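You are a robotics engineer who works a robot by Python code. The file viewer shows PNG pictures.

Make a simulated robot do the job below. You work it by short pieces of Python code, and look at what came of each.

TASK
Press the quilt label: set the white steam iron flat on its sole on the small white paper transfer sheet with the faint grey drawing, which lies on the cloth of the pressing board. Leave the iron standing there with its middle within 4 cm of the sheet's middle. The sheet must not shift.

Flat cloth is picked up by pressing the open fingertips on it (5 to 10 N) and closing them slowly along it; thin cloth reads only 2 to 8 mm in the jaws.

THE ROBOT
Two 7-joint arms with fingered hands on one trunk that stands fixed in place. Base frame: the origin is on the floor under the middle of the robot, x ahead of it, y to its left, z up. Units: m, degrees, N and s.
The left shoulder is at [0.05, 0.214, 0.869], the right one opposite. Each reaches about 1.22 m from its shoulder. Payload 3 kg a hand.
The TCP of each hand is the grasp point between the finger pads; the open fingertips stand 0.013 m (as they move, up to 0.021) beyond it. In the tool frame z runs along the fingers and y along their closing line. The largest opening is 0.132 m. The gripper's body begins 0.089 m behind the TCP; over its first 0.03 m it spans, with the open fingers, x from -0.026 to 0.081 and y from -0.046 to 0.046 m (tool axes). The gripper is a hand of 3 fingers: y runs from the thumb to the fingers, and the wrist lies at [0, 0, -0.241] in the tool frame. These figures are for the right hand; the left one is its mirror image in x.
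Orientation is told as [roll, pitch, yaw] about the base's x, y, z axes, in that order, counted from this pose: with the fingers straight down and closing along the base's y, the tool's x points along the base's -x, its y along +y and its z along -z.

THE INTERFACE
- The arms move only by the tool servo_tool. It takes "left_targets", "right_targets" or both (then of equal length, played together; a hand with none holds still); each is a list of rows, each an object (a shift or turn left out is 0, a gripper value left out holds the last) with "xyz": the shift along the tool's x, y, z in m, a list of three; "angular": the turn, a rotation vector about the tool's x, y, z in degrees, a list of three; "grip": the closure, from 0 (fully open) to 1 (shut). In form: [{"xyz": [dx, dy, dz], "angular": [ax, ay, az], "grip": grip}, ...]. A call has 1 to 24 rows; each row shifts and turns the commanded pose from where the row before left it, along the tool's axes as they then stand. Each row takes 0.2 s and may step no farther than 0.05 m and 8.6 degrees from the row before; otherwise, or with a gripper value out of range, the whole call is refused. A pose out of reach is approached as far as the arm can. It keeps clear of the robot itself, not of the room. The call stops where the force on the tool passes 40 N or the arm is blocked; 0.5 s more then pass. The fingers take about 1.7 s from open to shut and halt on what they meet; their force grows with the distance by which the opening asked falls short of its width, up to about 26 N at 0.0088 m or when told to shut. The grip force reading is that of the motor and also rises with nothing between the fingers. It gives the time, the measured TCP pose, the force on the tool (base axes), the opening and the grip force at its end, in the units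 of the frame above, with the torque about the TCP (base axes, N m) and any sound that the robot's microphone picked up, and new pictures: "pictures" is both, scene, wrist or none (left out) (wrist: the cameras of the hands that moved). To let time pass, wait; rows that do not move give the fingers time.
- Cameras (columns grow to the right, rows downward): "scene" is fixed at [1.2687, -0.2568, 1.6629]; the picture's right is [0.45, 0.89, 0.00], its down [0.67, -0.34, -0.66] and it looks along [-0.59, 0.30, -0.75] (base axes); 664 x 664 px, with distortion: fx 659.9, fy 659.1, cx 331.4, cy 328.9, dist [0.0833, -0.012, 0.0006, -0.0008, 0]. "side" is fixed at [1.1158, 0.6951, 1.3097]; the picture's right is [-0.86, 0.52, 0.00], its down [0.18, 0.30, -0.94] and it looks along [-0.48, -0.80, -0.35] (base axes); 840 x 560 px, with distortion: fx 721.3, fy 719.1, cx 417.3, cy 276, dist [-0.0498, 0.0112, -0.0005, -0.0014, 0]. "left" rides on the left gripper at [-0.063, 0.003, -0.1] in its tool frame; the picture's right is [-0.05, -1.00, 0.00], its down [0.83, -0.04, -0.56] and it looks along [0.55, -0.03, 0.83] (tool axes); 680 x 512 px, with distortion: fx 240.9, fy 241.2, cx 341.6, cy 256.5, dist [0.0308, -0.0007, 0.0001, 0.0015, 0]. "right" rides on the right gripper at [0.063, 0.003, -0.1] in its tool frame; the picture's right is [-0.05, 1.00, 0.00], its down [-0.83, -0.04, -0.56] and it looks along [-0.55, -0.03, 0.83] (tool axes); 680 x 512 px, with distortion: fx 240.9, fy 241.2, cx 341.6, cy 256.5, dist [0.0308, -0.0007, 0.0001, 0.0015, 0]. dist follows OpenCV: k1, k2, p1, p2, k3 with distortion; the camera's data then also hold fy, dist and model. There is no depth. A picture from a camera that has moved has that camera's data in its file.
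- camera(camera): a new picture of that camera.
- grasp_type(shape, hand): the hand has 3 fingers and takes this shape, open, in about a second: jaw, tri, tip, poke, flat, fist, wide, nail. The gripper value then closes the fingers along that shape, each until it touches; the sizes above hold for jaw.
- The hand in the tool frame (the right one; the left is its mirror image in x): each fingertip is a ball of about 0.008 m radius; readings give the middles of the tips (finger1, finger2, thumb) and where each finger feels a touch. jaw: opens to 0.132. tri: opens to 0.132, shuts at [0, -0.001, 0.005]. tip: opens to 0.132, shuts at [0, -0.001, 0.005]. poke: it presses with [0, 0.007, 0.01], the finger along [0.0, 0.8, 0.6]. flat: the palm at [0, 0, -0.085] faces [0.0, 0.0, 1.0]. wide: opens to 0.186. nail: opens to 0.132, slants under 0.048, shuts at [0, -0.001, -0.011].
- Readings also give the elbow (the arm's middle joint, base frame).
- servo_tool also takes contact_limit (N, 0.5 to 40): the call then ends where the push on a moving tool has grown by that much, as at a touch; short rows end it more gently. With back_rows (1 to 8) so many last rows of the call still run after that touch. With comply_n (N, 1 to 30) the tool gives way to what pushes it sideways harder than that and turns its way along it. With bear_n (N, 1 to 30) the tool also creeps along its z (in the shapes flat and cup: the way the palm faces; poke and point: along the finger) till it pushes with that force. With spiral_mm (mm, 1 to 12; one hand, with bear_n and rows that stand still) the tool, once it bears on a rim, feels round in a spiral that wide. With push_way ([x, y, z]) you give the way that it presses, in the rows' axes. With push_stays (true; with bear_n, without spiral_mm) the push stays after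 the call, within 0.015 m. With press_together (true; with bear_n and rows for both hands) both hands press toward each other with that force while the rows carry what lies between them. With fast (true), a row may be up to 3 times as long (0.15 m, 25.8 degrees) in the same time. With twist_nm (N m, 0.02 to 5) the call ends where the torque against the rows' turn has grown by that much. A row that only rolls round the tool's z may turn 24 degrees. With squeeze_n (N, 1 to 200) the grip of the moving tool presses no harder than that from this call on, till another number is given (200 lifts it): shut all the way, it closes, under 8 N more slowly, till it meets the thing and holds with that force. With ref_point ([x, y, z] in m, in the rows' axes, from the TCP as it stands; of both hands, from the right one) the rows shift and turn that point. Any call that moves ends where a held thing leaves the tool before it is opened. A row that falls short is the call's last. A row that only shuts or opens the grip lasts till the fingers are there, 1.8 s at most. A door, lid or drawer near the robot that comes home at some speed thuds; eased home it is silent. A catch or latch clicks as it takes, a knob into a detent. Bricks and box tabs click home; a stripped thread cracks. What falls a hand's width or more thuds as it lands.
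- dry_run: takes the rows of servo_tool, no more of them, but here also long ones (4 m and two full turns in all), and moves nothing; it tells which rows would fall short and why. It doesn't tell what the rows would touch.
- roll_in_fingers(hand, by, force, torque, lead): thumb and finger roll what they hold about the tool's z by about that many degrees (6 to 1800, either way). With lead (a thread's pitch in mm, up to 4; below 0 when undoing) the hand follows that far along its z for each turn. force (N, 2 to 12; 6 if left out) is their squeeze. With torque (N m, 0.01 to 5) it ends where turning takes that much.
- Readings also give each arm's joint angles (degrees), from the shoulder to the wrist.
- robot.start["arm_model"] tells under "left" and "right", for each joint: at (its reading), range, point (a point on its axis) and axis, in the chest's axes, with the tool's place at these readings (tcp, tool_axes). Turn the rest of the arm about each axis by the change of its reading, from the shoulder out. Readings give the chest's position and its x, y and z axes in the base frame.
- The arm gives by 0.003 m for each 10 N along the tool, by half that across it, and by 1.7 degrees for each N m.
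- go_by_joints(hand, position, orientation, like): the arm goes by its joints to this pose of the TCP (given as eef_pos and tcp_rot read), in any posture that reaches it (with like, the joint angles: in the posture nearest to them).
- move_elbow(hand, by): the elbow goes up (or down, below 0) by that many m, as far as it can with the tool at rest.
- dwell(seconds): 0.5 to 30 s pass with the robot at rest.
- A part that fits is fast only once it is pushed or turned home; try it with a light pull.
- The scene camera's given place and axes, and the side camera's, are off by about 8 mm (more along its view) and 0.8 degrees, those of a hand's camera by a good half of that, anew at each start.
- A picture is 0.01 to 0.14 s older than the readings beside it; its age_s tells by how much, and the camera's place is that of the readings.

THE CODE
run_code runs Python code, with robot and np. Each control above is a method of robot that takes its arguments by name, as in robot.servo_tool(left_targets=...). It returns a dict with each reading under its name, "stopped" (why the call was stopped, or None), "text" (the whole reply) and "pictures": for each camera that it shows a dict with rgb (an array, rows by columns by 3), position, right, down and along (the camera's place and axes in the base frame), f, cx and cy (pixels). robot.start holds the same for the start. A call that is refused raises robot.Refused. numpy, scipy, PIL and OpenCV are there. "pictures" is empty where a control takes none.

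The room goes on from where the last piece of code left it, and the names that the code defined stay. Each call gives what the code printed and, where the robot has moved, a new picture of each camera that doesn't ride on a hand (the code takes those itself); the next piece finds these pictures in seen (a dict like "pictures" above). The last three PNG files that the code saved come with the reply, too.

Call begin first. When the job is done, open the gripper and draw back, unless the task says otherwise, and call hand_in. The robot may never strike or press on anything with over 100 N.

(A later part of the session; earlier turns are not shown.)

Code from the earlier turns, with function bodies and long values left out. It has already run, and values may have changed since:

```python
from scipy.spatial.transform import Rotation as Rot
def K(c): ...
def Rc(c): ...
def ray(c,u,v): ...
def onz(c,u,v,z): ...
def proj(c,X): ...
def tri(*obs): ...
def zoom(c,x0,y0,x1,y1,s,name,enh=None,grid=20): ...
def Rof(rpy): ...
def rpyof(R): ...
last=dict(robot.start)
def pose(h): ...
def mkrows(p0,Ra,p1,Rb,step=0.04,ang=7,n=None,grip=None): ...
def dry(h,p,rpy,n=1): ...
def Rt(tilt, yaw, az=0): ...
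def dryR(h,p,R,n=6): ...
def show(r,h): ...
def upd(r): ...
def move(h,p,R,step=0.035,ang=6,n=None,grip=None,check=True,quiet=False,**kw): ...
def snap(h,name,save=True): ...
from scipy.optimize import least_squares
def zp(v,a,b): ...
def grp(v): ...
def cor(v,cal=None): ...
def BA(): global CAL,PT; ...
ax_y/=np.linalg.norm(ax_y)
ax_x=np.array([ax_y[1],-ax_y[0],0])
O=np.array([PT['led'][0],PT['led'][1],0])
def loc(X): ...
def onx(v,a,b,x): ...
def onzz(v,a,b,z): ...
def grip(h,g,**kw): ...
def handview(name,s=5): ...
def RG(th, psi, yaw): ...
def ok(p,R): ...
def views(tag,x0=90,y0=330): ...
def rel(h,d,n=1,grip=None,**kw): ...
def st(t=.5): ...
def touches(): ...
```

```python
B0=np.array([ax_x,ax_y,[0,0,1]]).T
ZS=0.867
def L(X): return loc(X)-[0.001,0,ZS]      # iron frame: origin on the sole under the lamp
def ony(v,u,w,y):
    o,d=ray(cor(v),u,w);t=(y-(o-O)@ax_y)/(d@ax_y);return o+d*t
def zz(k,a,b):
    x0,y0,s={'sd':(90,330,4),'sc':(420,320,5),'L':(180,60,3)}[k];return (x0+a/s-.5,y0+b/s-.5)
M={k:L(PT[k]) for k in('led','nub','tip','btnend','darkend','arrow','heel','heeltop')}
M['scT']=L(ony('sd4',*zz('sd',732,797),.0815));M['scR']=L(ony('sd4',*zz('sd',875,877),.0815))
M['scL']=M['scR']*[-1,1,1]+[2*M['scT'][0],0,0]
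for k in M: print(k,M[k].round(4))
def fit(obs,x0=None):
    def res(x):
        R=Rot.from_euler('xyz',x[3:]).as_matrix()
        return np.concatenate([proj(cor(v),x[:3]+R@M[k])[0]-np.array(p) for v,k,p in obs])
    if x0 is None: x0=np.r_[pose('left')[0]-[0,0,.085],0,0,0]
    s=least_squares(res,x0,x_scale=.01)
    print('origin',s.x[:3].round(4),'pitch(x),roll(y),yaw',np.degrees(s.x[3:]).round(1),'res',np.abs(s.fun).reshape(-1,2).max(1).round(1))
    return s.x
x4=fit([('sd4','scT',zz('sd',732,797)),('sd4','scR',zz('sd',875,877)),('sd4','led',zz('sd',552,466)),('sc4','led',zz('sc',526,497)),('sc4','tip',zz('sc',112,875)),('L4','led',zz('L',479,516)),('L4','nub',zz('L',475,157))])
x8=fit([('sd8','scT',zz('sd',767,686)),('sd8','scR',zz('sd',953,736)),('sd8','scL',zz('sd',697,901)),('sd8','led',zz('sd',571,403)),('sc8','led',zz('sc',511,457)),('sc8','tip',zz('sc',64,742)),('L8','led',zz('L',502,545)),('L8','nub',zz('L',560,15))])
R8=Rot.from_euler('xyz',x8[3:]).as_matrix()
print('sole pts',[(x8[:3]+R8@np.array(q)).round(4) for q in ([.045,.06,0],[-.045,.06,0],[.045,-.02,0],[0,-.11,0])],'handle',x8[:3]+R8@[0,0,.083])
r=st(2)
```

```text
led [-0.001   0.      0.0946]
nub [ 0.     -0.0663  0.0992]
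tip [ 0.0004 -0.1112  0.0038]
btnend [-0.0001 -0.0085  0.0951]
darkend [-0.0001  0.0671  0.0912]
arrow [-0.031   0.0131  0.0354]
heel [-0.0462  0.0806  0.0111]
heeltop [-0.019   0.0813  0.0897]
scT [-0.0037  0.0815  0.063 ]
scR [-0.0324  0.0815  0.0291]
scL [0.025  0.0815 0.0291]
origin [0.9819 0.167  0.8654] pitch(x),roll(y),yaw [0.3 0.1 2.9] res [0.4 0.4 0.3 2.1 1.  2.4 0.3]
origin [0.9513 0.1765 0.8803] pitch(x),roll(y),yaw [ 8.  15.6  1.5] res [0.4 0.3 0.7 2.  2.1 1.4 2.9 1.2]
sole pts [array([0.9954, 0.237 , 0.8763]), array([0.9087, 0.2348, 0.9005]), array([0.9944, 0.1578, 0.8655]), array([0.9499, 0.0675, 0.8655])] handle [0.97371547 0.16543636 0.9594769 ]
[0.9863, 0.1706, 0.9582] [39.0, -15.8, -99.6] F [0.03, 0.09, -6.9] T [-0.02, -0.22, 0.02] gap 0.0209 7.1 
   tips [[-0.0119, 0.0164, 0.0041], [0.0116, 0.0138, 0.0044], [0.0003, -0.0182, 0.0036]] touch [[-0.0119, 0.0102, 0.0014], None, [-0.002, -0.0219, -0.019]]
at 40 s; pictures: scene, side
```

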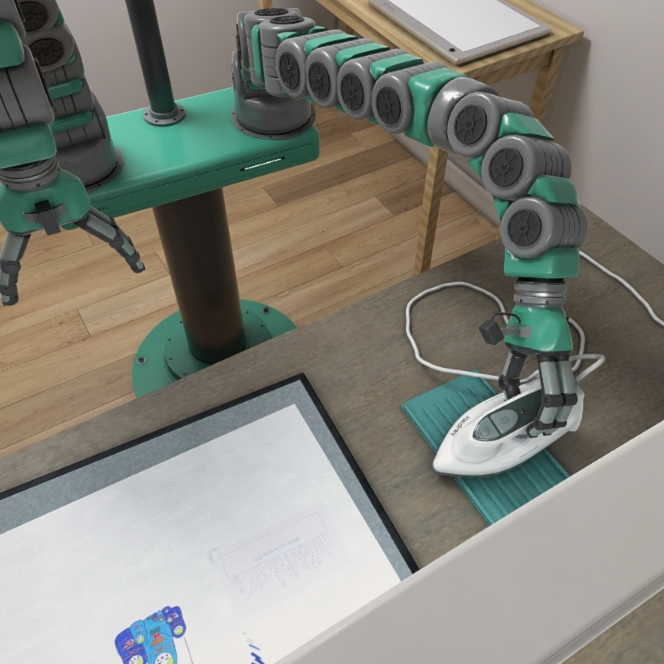

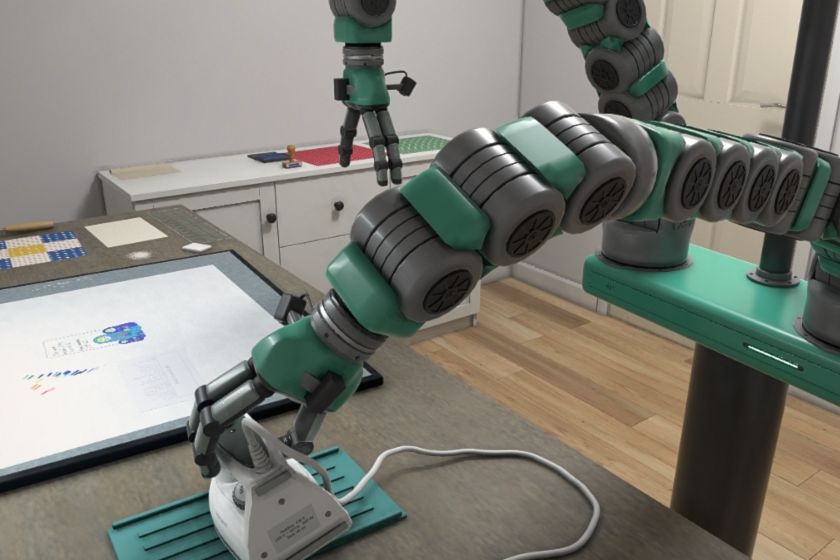

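```python
def rot_about(h,P,rv,shift=(0,0,0),n=4,**kw):
    p,R=pose(h);Q=Rot.from_rotvec(np.radians(rv)).as_matrix()
    p1=np.array(P)+Q@(p-np.array(P))+np.array(shift)
    return move(h,p1,Q@R,n=n,quiet=True,**kw)
for i in range(3):
    rot_about('left',[.993,.16,.866],-5.3*ax_y,n=5,contact_limit=8);st();touches()
views('9')
```

```text
[0.9782, 0.1722, 0.9556] [44.2, -14.5, -100.7] F [0.22, 0.05, -6.76] T [-0.01, -0.2, 0.0] gap 0.0203 6.7 
   tips [[-0.012, 0.0162, 0.0036], [0.0117, 0.0127, 0.0034], [-0.0001, -0.0171, 0.0025]] touch [[-0.0123, 0.0102, 0.0015], None, [-0.0017, -0.0208, -0.0203]]
  local [[0.0024, -0.0083, 0.9645], None, [-0.0319, 0.009, 0.9561]]
[0.9687, 0.1696, 0.9544] [49.4, -13.1, -102.4] F [0.32, -0.09, -6.63] T [-0.09, -0.23, 0.01] gap 0.0213 8.5 
   tips [[-0.012, 0.0162, 0.0036], [0.0117, 0.0127, 0.0034], [-0.0001, -0.0171, 0.0025]] touch [[-0.0116, 0.0094, 0.0025], None, [-0.0025, -0.0219, -0.0199]]
  local [[-0.0078, -0.0102, 0.9624], None, [-0.0421, 0.0063, 0.9514]]
[0.961, 0.1696, 0.953] [54.5, -12.0, -103.4] F [0.31, 0.12, -6.35] T [-0.04, -0.19, 0.05] gap 0.0202 6.4 
   tips [[-0.012, 0.0162, 0.0036], [0.0121, 0.0135, 0.0034], [-0.0001, -0.0179, 0.004]] touch [[-0.0121, 0.0092, 0.0031], None, [-0.0017, -0.0222, -0.0188]]
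  local [[-0.016, -0.0104, 0.9611], None, [-0.0485, 0.007, 0.9464]]
at 46 s; pictures: scene, side, a.png, b.png, c.png
```

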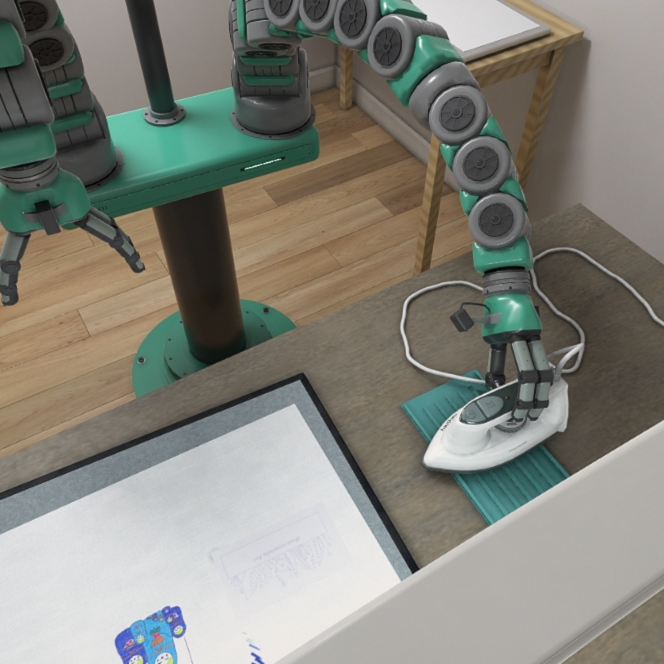

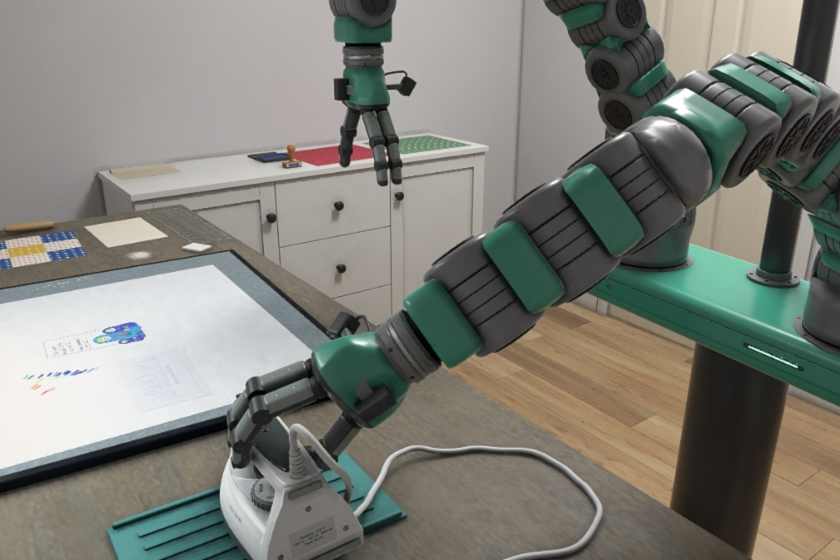

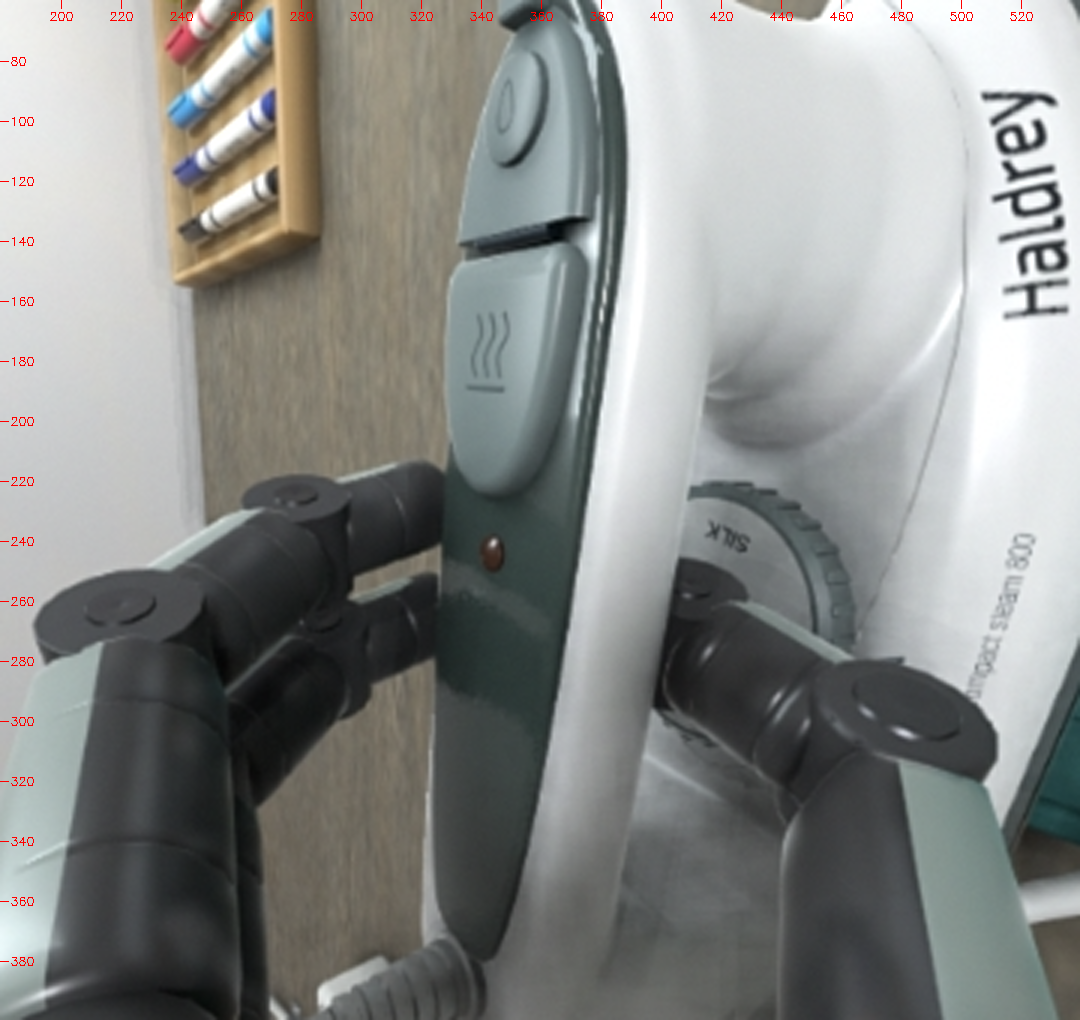

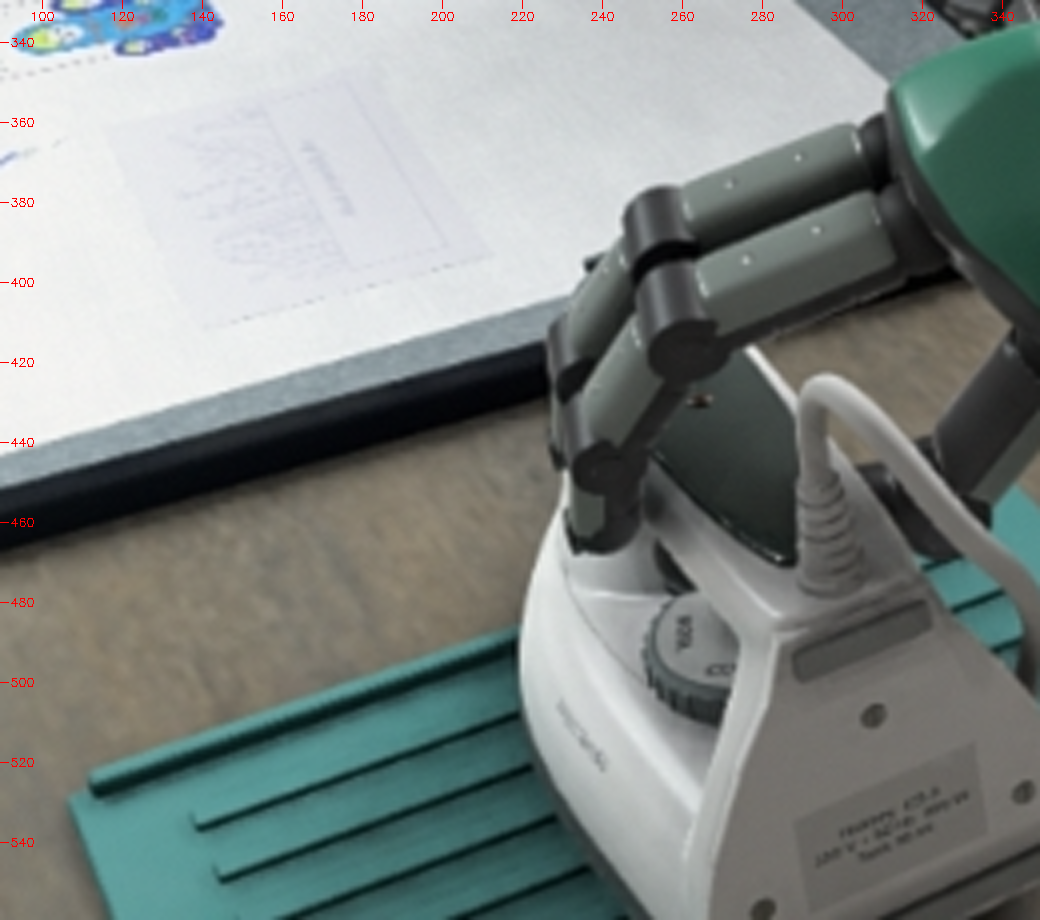

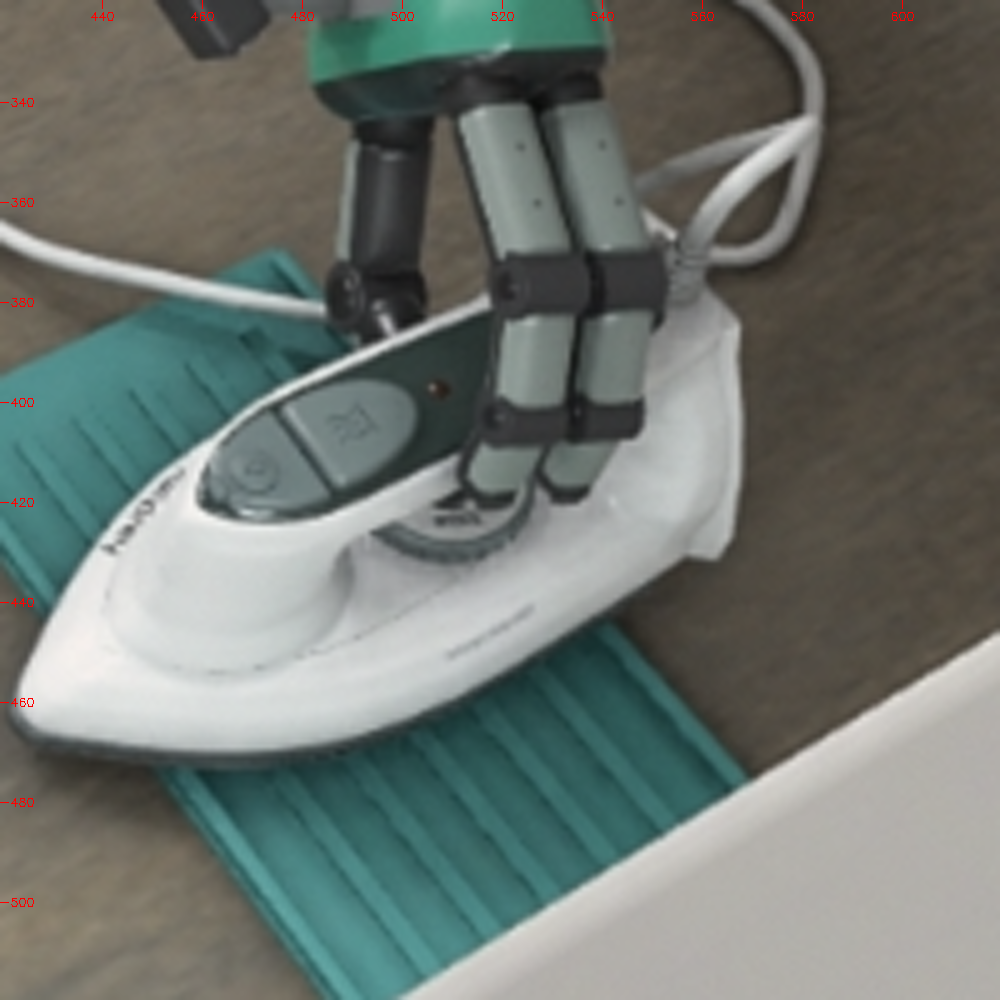

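```python
x9=fit([('sd9','scT',zz('sd',873,715)),('sd9','scR',zz('sd',1023,793)),('sd9','scL',zz('sd',763,908)),('sd9','led',zz('sd',700,401)),('sc9','led',zz('sc',439,389)),('sc9','tip',zz('sc',12,712)),('L9','led',zz('L',492,553)),('L9','nub',zz('L',525,15))])
for i in range(4):
    rel('left',[0,0,-.002],2);r=st();touches()
    if r['left_mean force'][2]>-.8: break
views('10',120)
```

```text
origin [0.9398 0.1717 0.8688] pitch(x),roll(y),yaw [ 3.4  6.4 -1. ] res [0.7 1.2 1.3 2.8 2.7 2.1 4.2 3.1]
[0.9602, 0.172, 0.951] [54.5, -12.0, -103.4] F [0.73, -0.57, -5.75] T [-0.03, -0.21, 0.0] gap 0.021 8.6 
   tips [[-0.012, 0.0162, 0.0036], [0.0121, 0.0135, 0.0034], [-0.0001, -0.0176, 0.0029]] touch [[-0.0118, 0.0105, 0.0026], None, [-0.0019, -0.0218, -0.0198]]
  local [[-0.0162, -0.0075, 0.9603], None, [-0.0498, 0.0096, 0.9453]]
[0.9605, 0.1719, 0.9493] [54.8, -11.5, -103.4] F [-0.88, -0.15, -3.58] T [-0.06, -0.13, 0.04] gap 0.0198 4.9 
   tips [[-0.012, 0.0162, 0.0036], [0.0118, 0.0138, 0.0035], [0.0001, -0.0163, 0.0032]] touch [[-0.0122, 0.0091, 0.0016], None, [-0.0018, -0.021, -0.0198]]
  local [[-0.0177, -0.0077, 0.9581], None, [-0.0489, 0.0096, 0.944]]
stopped in row 2 (left hand): the held thing left the tool; the commanded pose is now the measured one
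[0.9607, 0.1705, 0.947] [54.7, -11.5, -103.4] F [-0.76, 0.56, -3.57] T [-0.03, -0.11, 0.02] gap 0.0187 0.1 
   tips [[-0.0115, 0.0174, 0.005], [0.0119, 0.0174, 0.0047], [-0.0004, -0.019, 0.0042]] touch [None, None, [-0.0019, -0.0241, -0.0213]]
  local [None, None, [-0.0518, 0.0086, 0.9402]]
[0.9599, 0.1711, 0.9463] [54.7, -11.5, -103.4] F [-0.84, -0.17, -3.07] T [-0.03, -0.06, 0.0] gap 0.0186 0.1 
   tips [[-0.0115, 0.0174, 0.005], [0.0119, 0.0174, 0.0047], [-0.0001, -0.0169, 0.0039]] touch [None, None, [-0.0019, -0.022, -0.0217]]
  local [None, None, [-0.0516, 0.0094, 0.9414]]
at 52 s; pictures: scene, side, a.png, b.png, c.png
```

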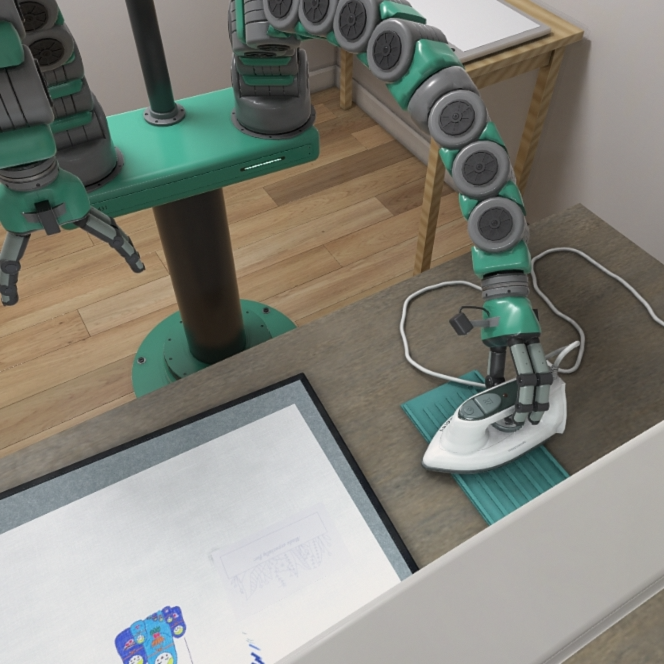

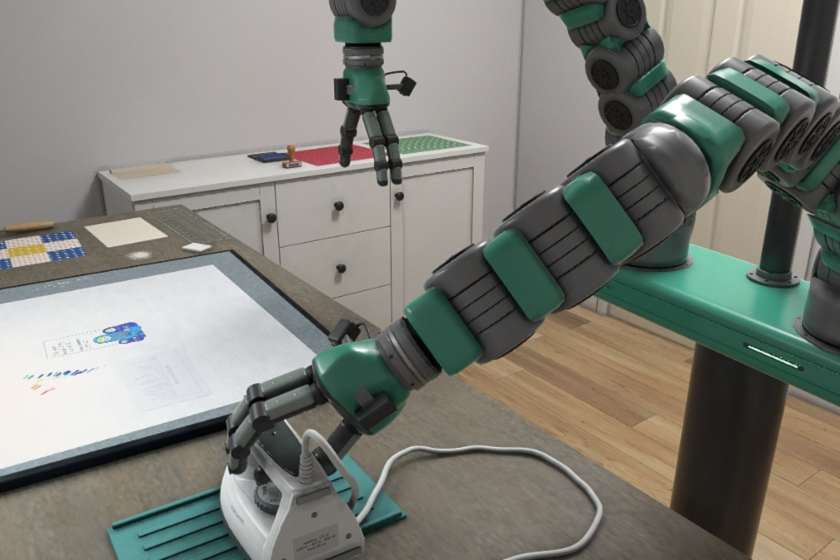

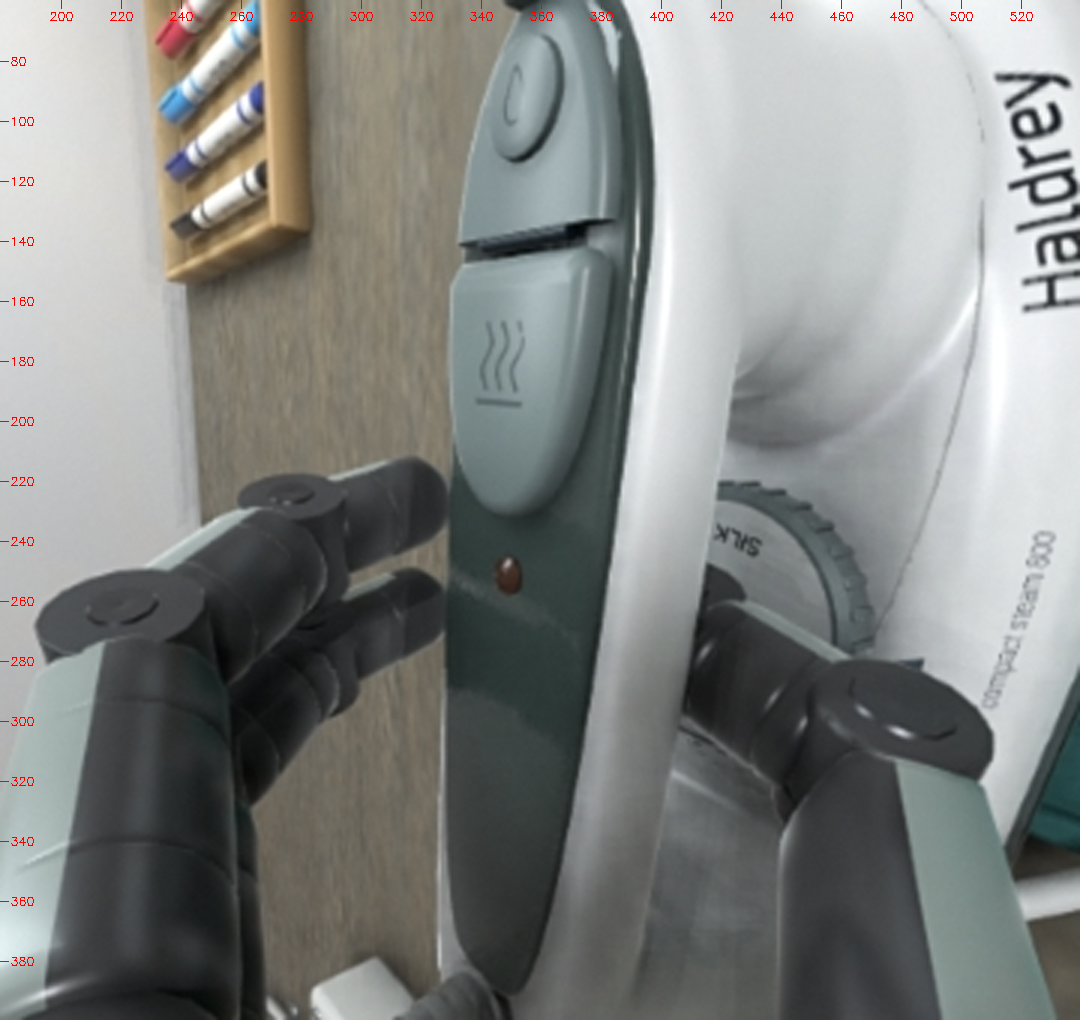

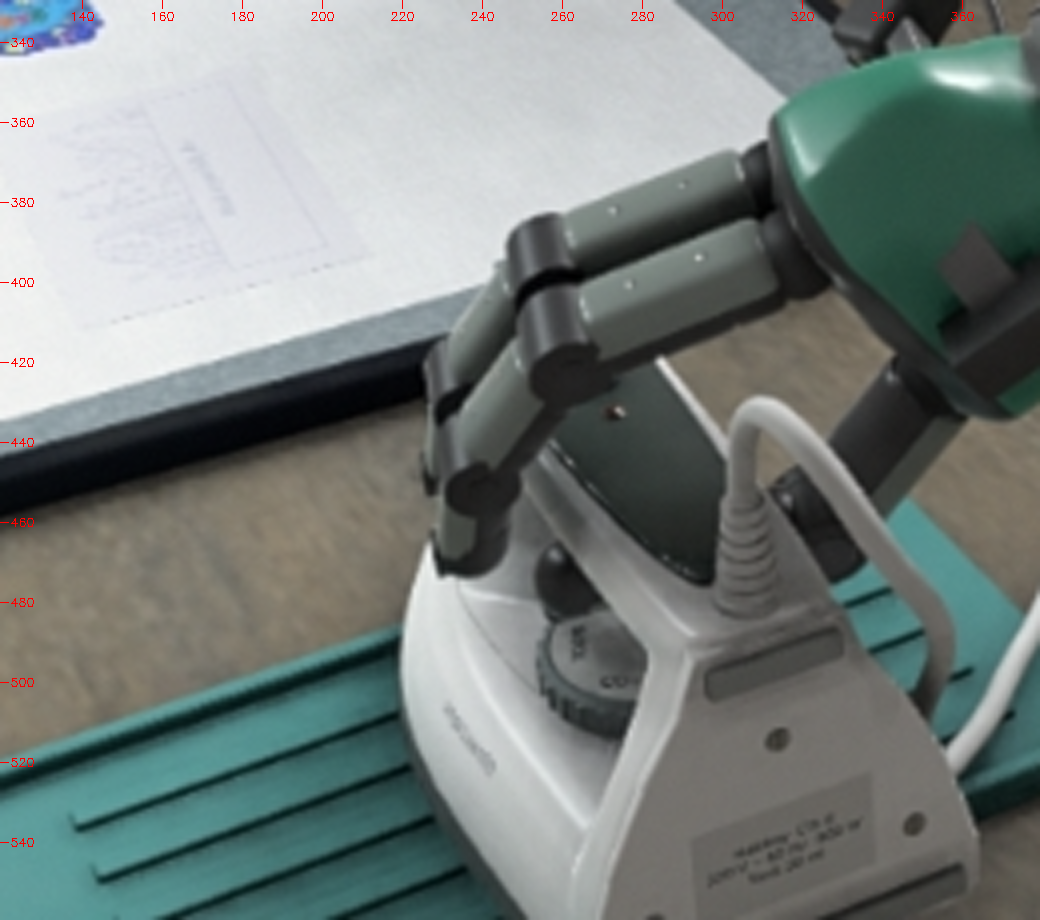

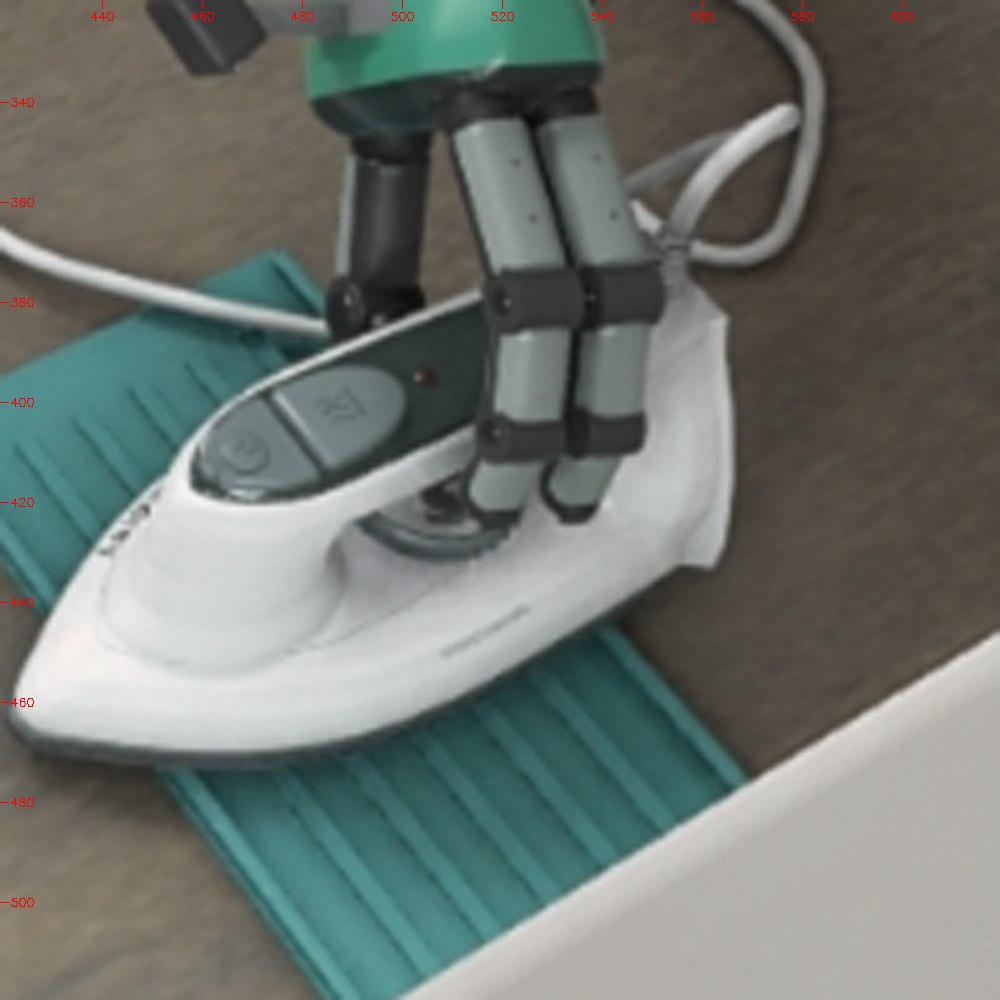

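```python
grip('left',.81);st();touches()
views('11',120)
```

```text
[0.9611, 0.1701, 0.9451] [54.6, -11.5, -103.4] F [-0.11, 0.07, -0.09] T [0.04, -0.01, -0.02] gap 0.0261 0.1 
   tips [[-0.0121, 0.0199, 0.0051], [0.0118, 0.0191, 0.0041], [0.0004, -0.0223, 0.0039]] touch None
  local [None, None, [-0.0505, 0.0083, 0.9402]]
at 54 s; pictures: scene, side, a.png, b.png, c.png
```

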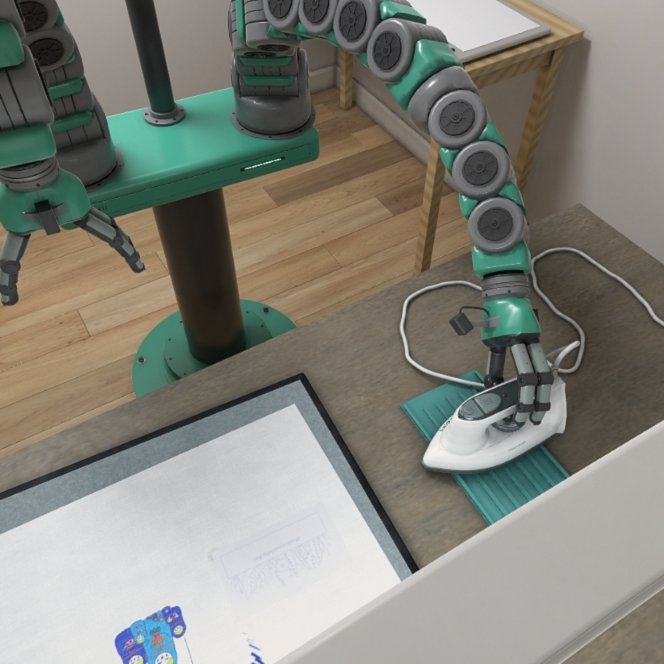

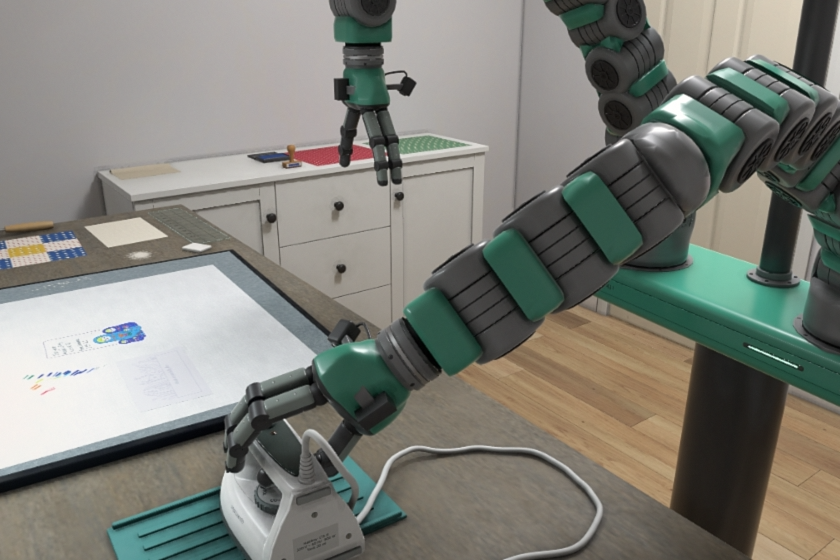

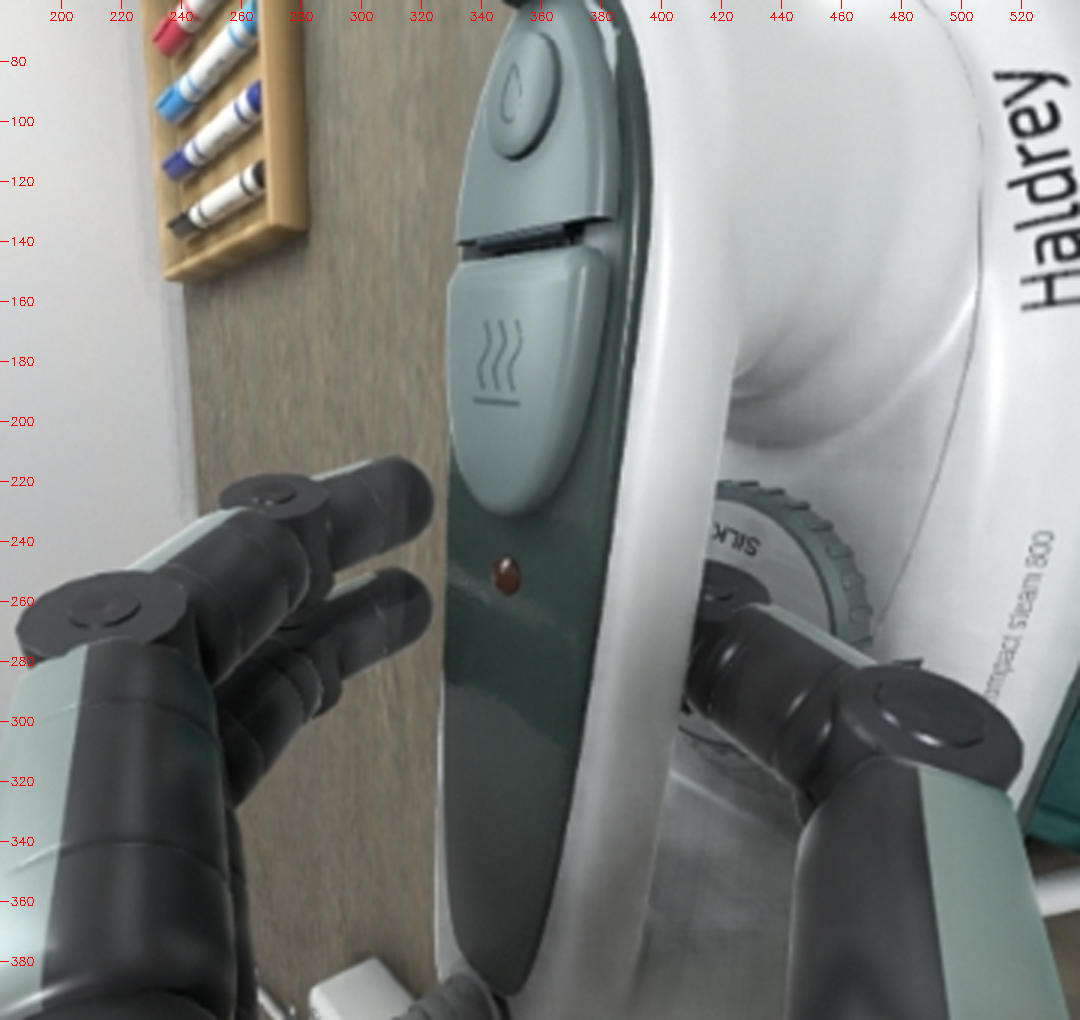

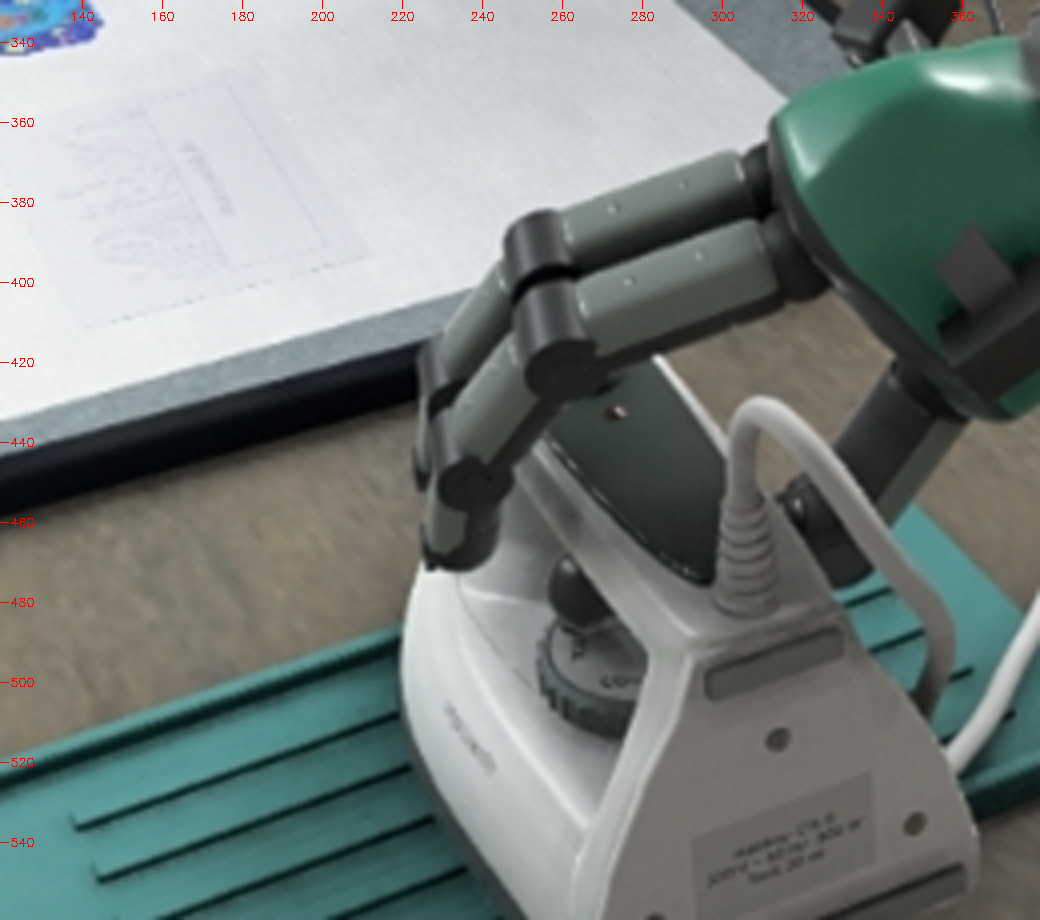

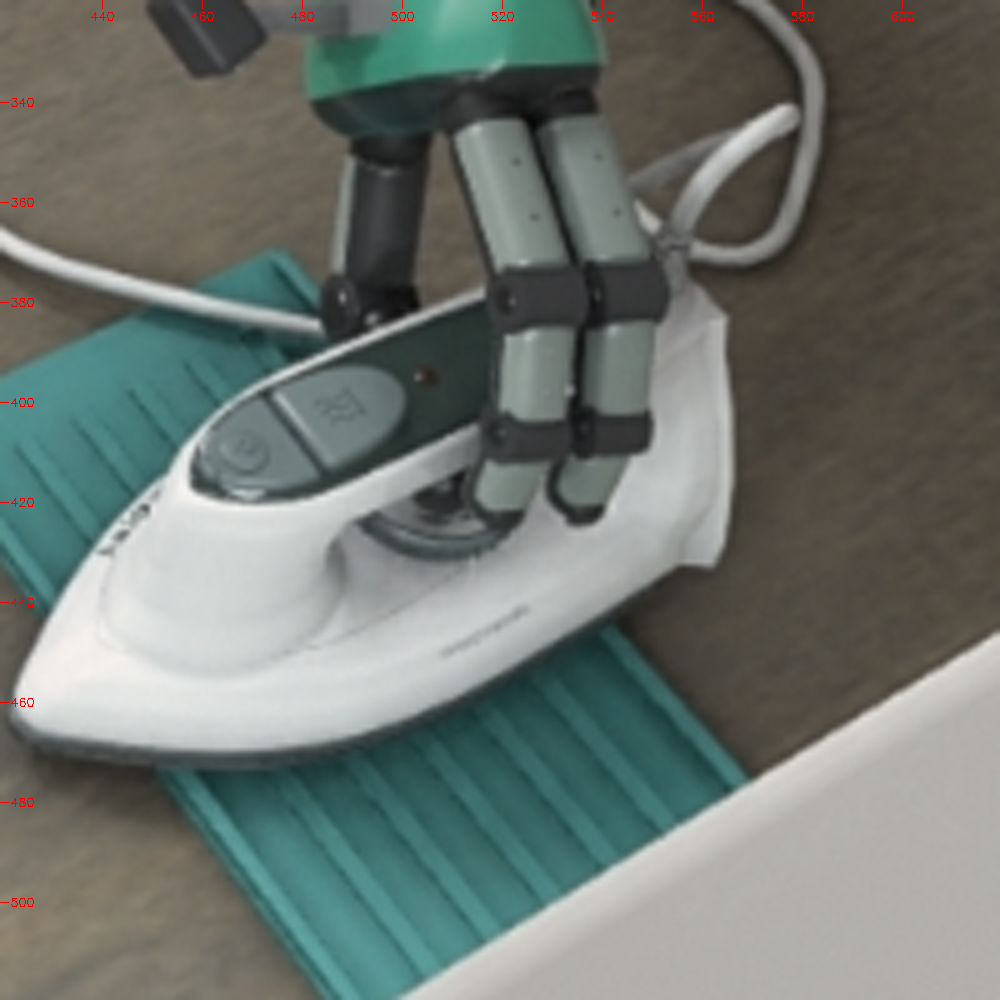

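```python
def sd(a,b,x0=120,y0=330): return (x0+a/4-.5,y0+b/4-.5)
x11=fit([('sd11','scT',sd(778,739)),('sd11','scR',sd(914,824)),('sd11','led',sd(614,412)),('sc11','led',zz('sc',426,377)),('sc11','tip',zz('sc',12,712)),('L11','led',zz('L',506,575))])
YI=np.degrees(x11[5]);RI=Rot.from_euler('z',x11[5]).as_matrix();OI=np.r_[x11[:2],0]
def loc(X): return RI.T@(np.array(X)-OI)
def st(t=.5):
    last.pop('left_touch',None);r=robot.dwell(seconds=t);upd(r);p,R=pose('left')
    print(r['left_eef_pos'],r['left_tcp_rot'],'F',r['left_mean force'],'T',r['left_torque'],'gap',r['left_finger_gap'],r['left_finger_force'])
    print('   tips(iron)',[loc(p+R@np.array(x)).round(4).tolist() for x in r['left_fingertips']])
    if r.get('left_touch'): print('   touch',r['left_touch'],'\n   touch(iron)',[None if x is None else loc(p+R@np.array(x)).round(4).tolist() for x in r['left_touch']])
    for l in r['text'].split('\n'):
        if 'sound' in l or 'hear' in l: print(l)
    return r
st()
```

```text
origin [0.9397 0.1675 0.8654] pitch(x),roll(y),yaw [ 0.6  1.4 -1.8] res [1.3 1.2 1.1 1.9 2.  2.4]
[0.9611, 0.1701, 0.9451] [54.6, -11.5, -103.4] F [0.41, 0.12, 0.1] T [-0.02, -0.02, -0.03] gap 0.0261 0.1
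   tips(iron) [[0.0348, -0.0089, 0.9605], [0.0382, 0.0142, 0.9557], [0.011, 0.0016, 0.925]]
at 54 s; pictures: scene, side
```

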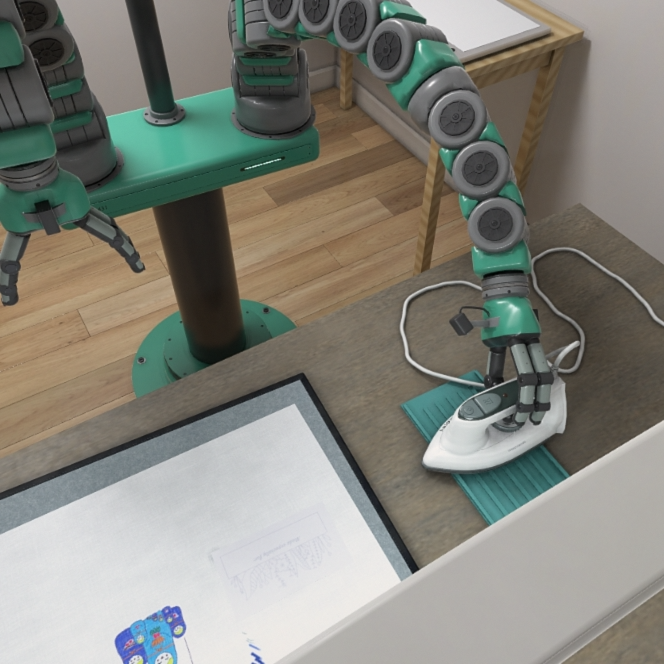

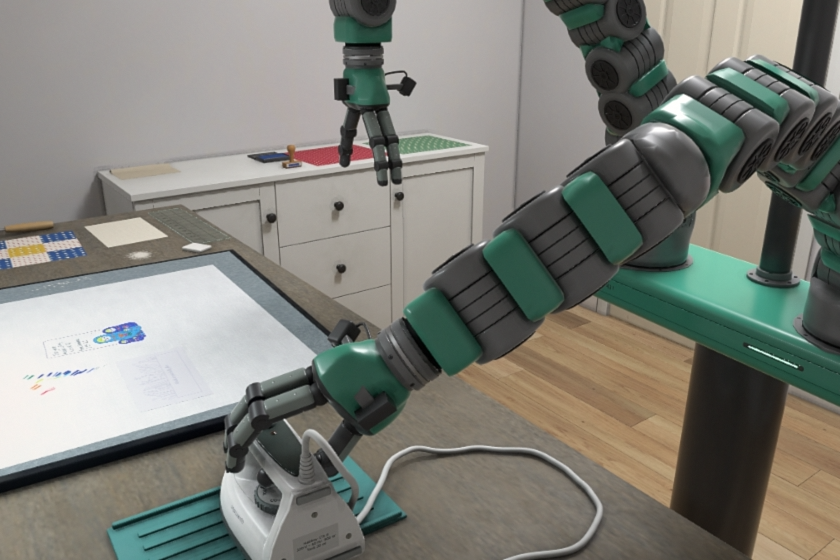

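```python
R2=RG(58,0,YI)
tipw=OI+RI@np.array([.0085,-.002,.9282]);tt=np.array([0,-.0223,.004])
p2=tipw-R2@tt
print(p2, 'dest ok',[ok([.985,-.145,z],RG(58,0,yw)) for z in(.955,1.0) for yw in (0,-10)])
rel('left',[0,0,.0012])
move('left',p2,R2,n=12,contact_limit=3);st()
views('12',120)
```

```text
[0.95660007 0.16500915 0.94923115] dest ok [True, True, True, True]
stop None t 57.8
  eef_pos [0.9584, 0.1643, 0.9484];  tcp_rot [58.3, 0.0, -91.7];  ft_force [0.5, -0.8, 0.4];  torque [-0.02, -0.03, 0.0];  finger_gap 0.0262;  finger_force 0.2;  joint angles [-4.9, 17.1, 1.1, 18.4, 32.2, -1.3, -32.6];
[0.9583, 0.1644, 0.9482] [58.3, 0.0, -91.7] F [-0.13, -0.16, 0.26] T [0.02, -0.01, -0.01] gap 0.0262 0.1
   tips(iron) [[0.0335, -0.0146, 0.9625], [0.0321, 0.0093, 0.9623], [0.0102, -0.0022, 0.9272]]
at 58 s; pictures: scene, side, a.png, b.png, c.png
```

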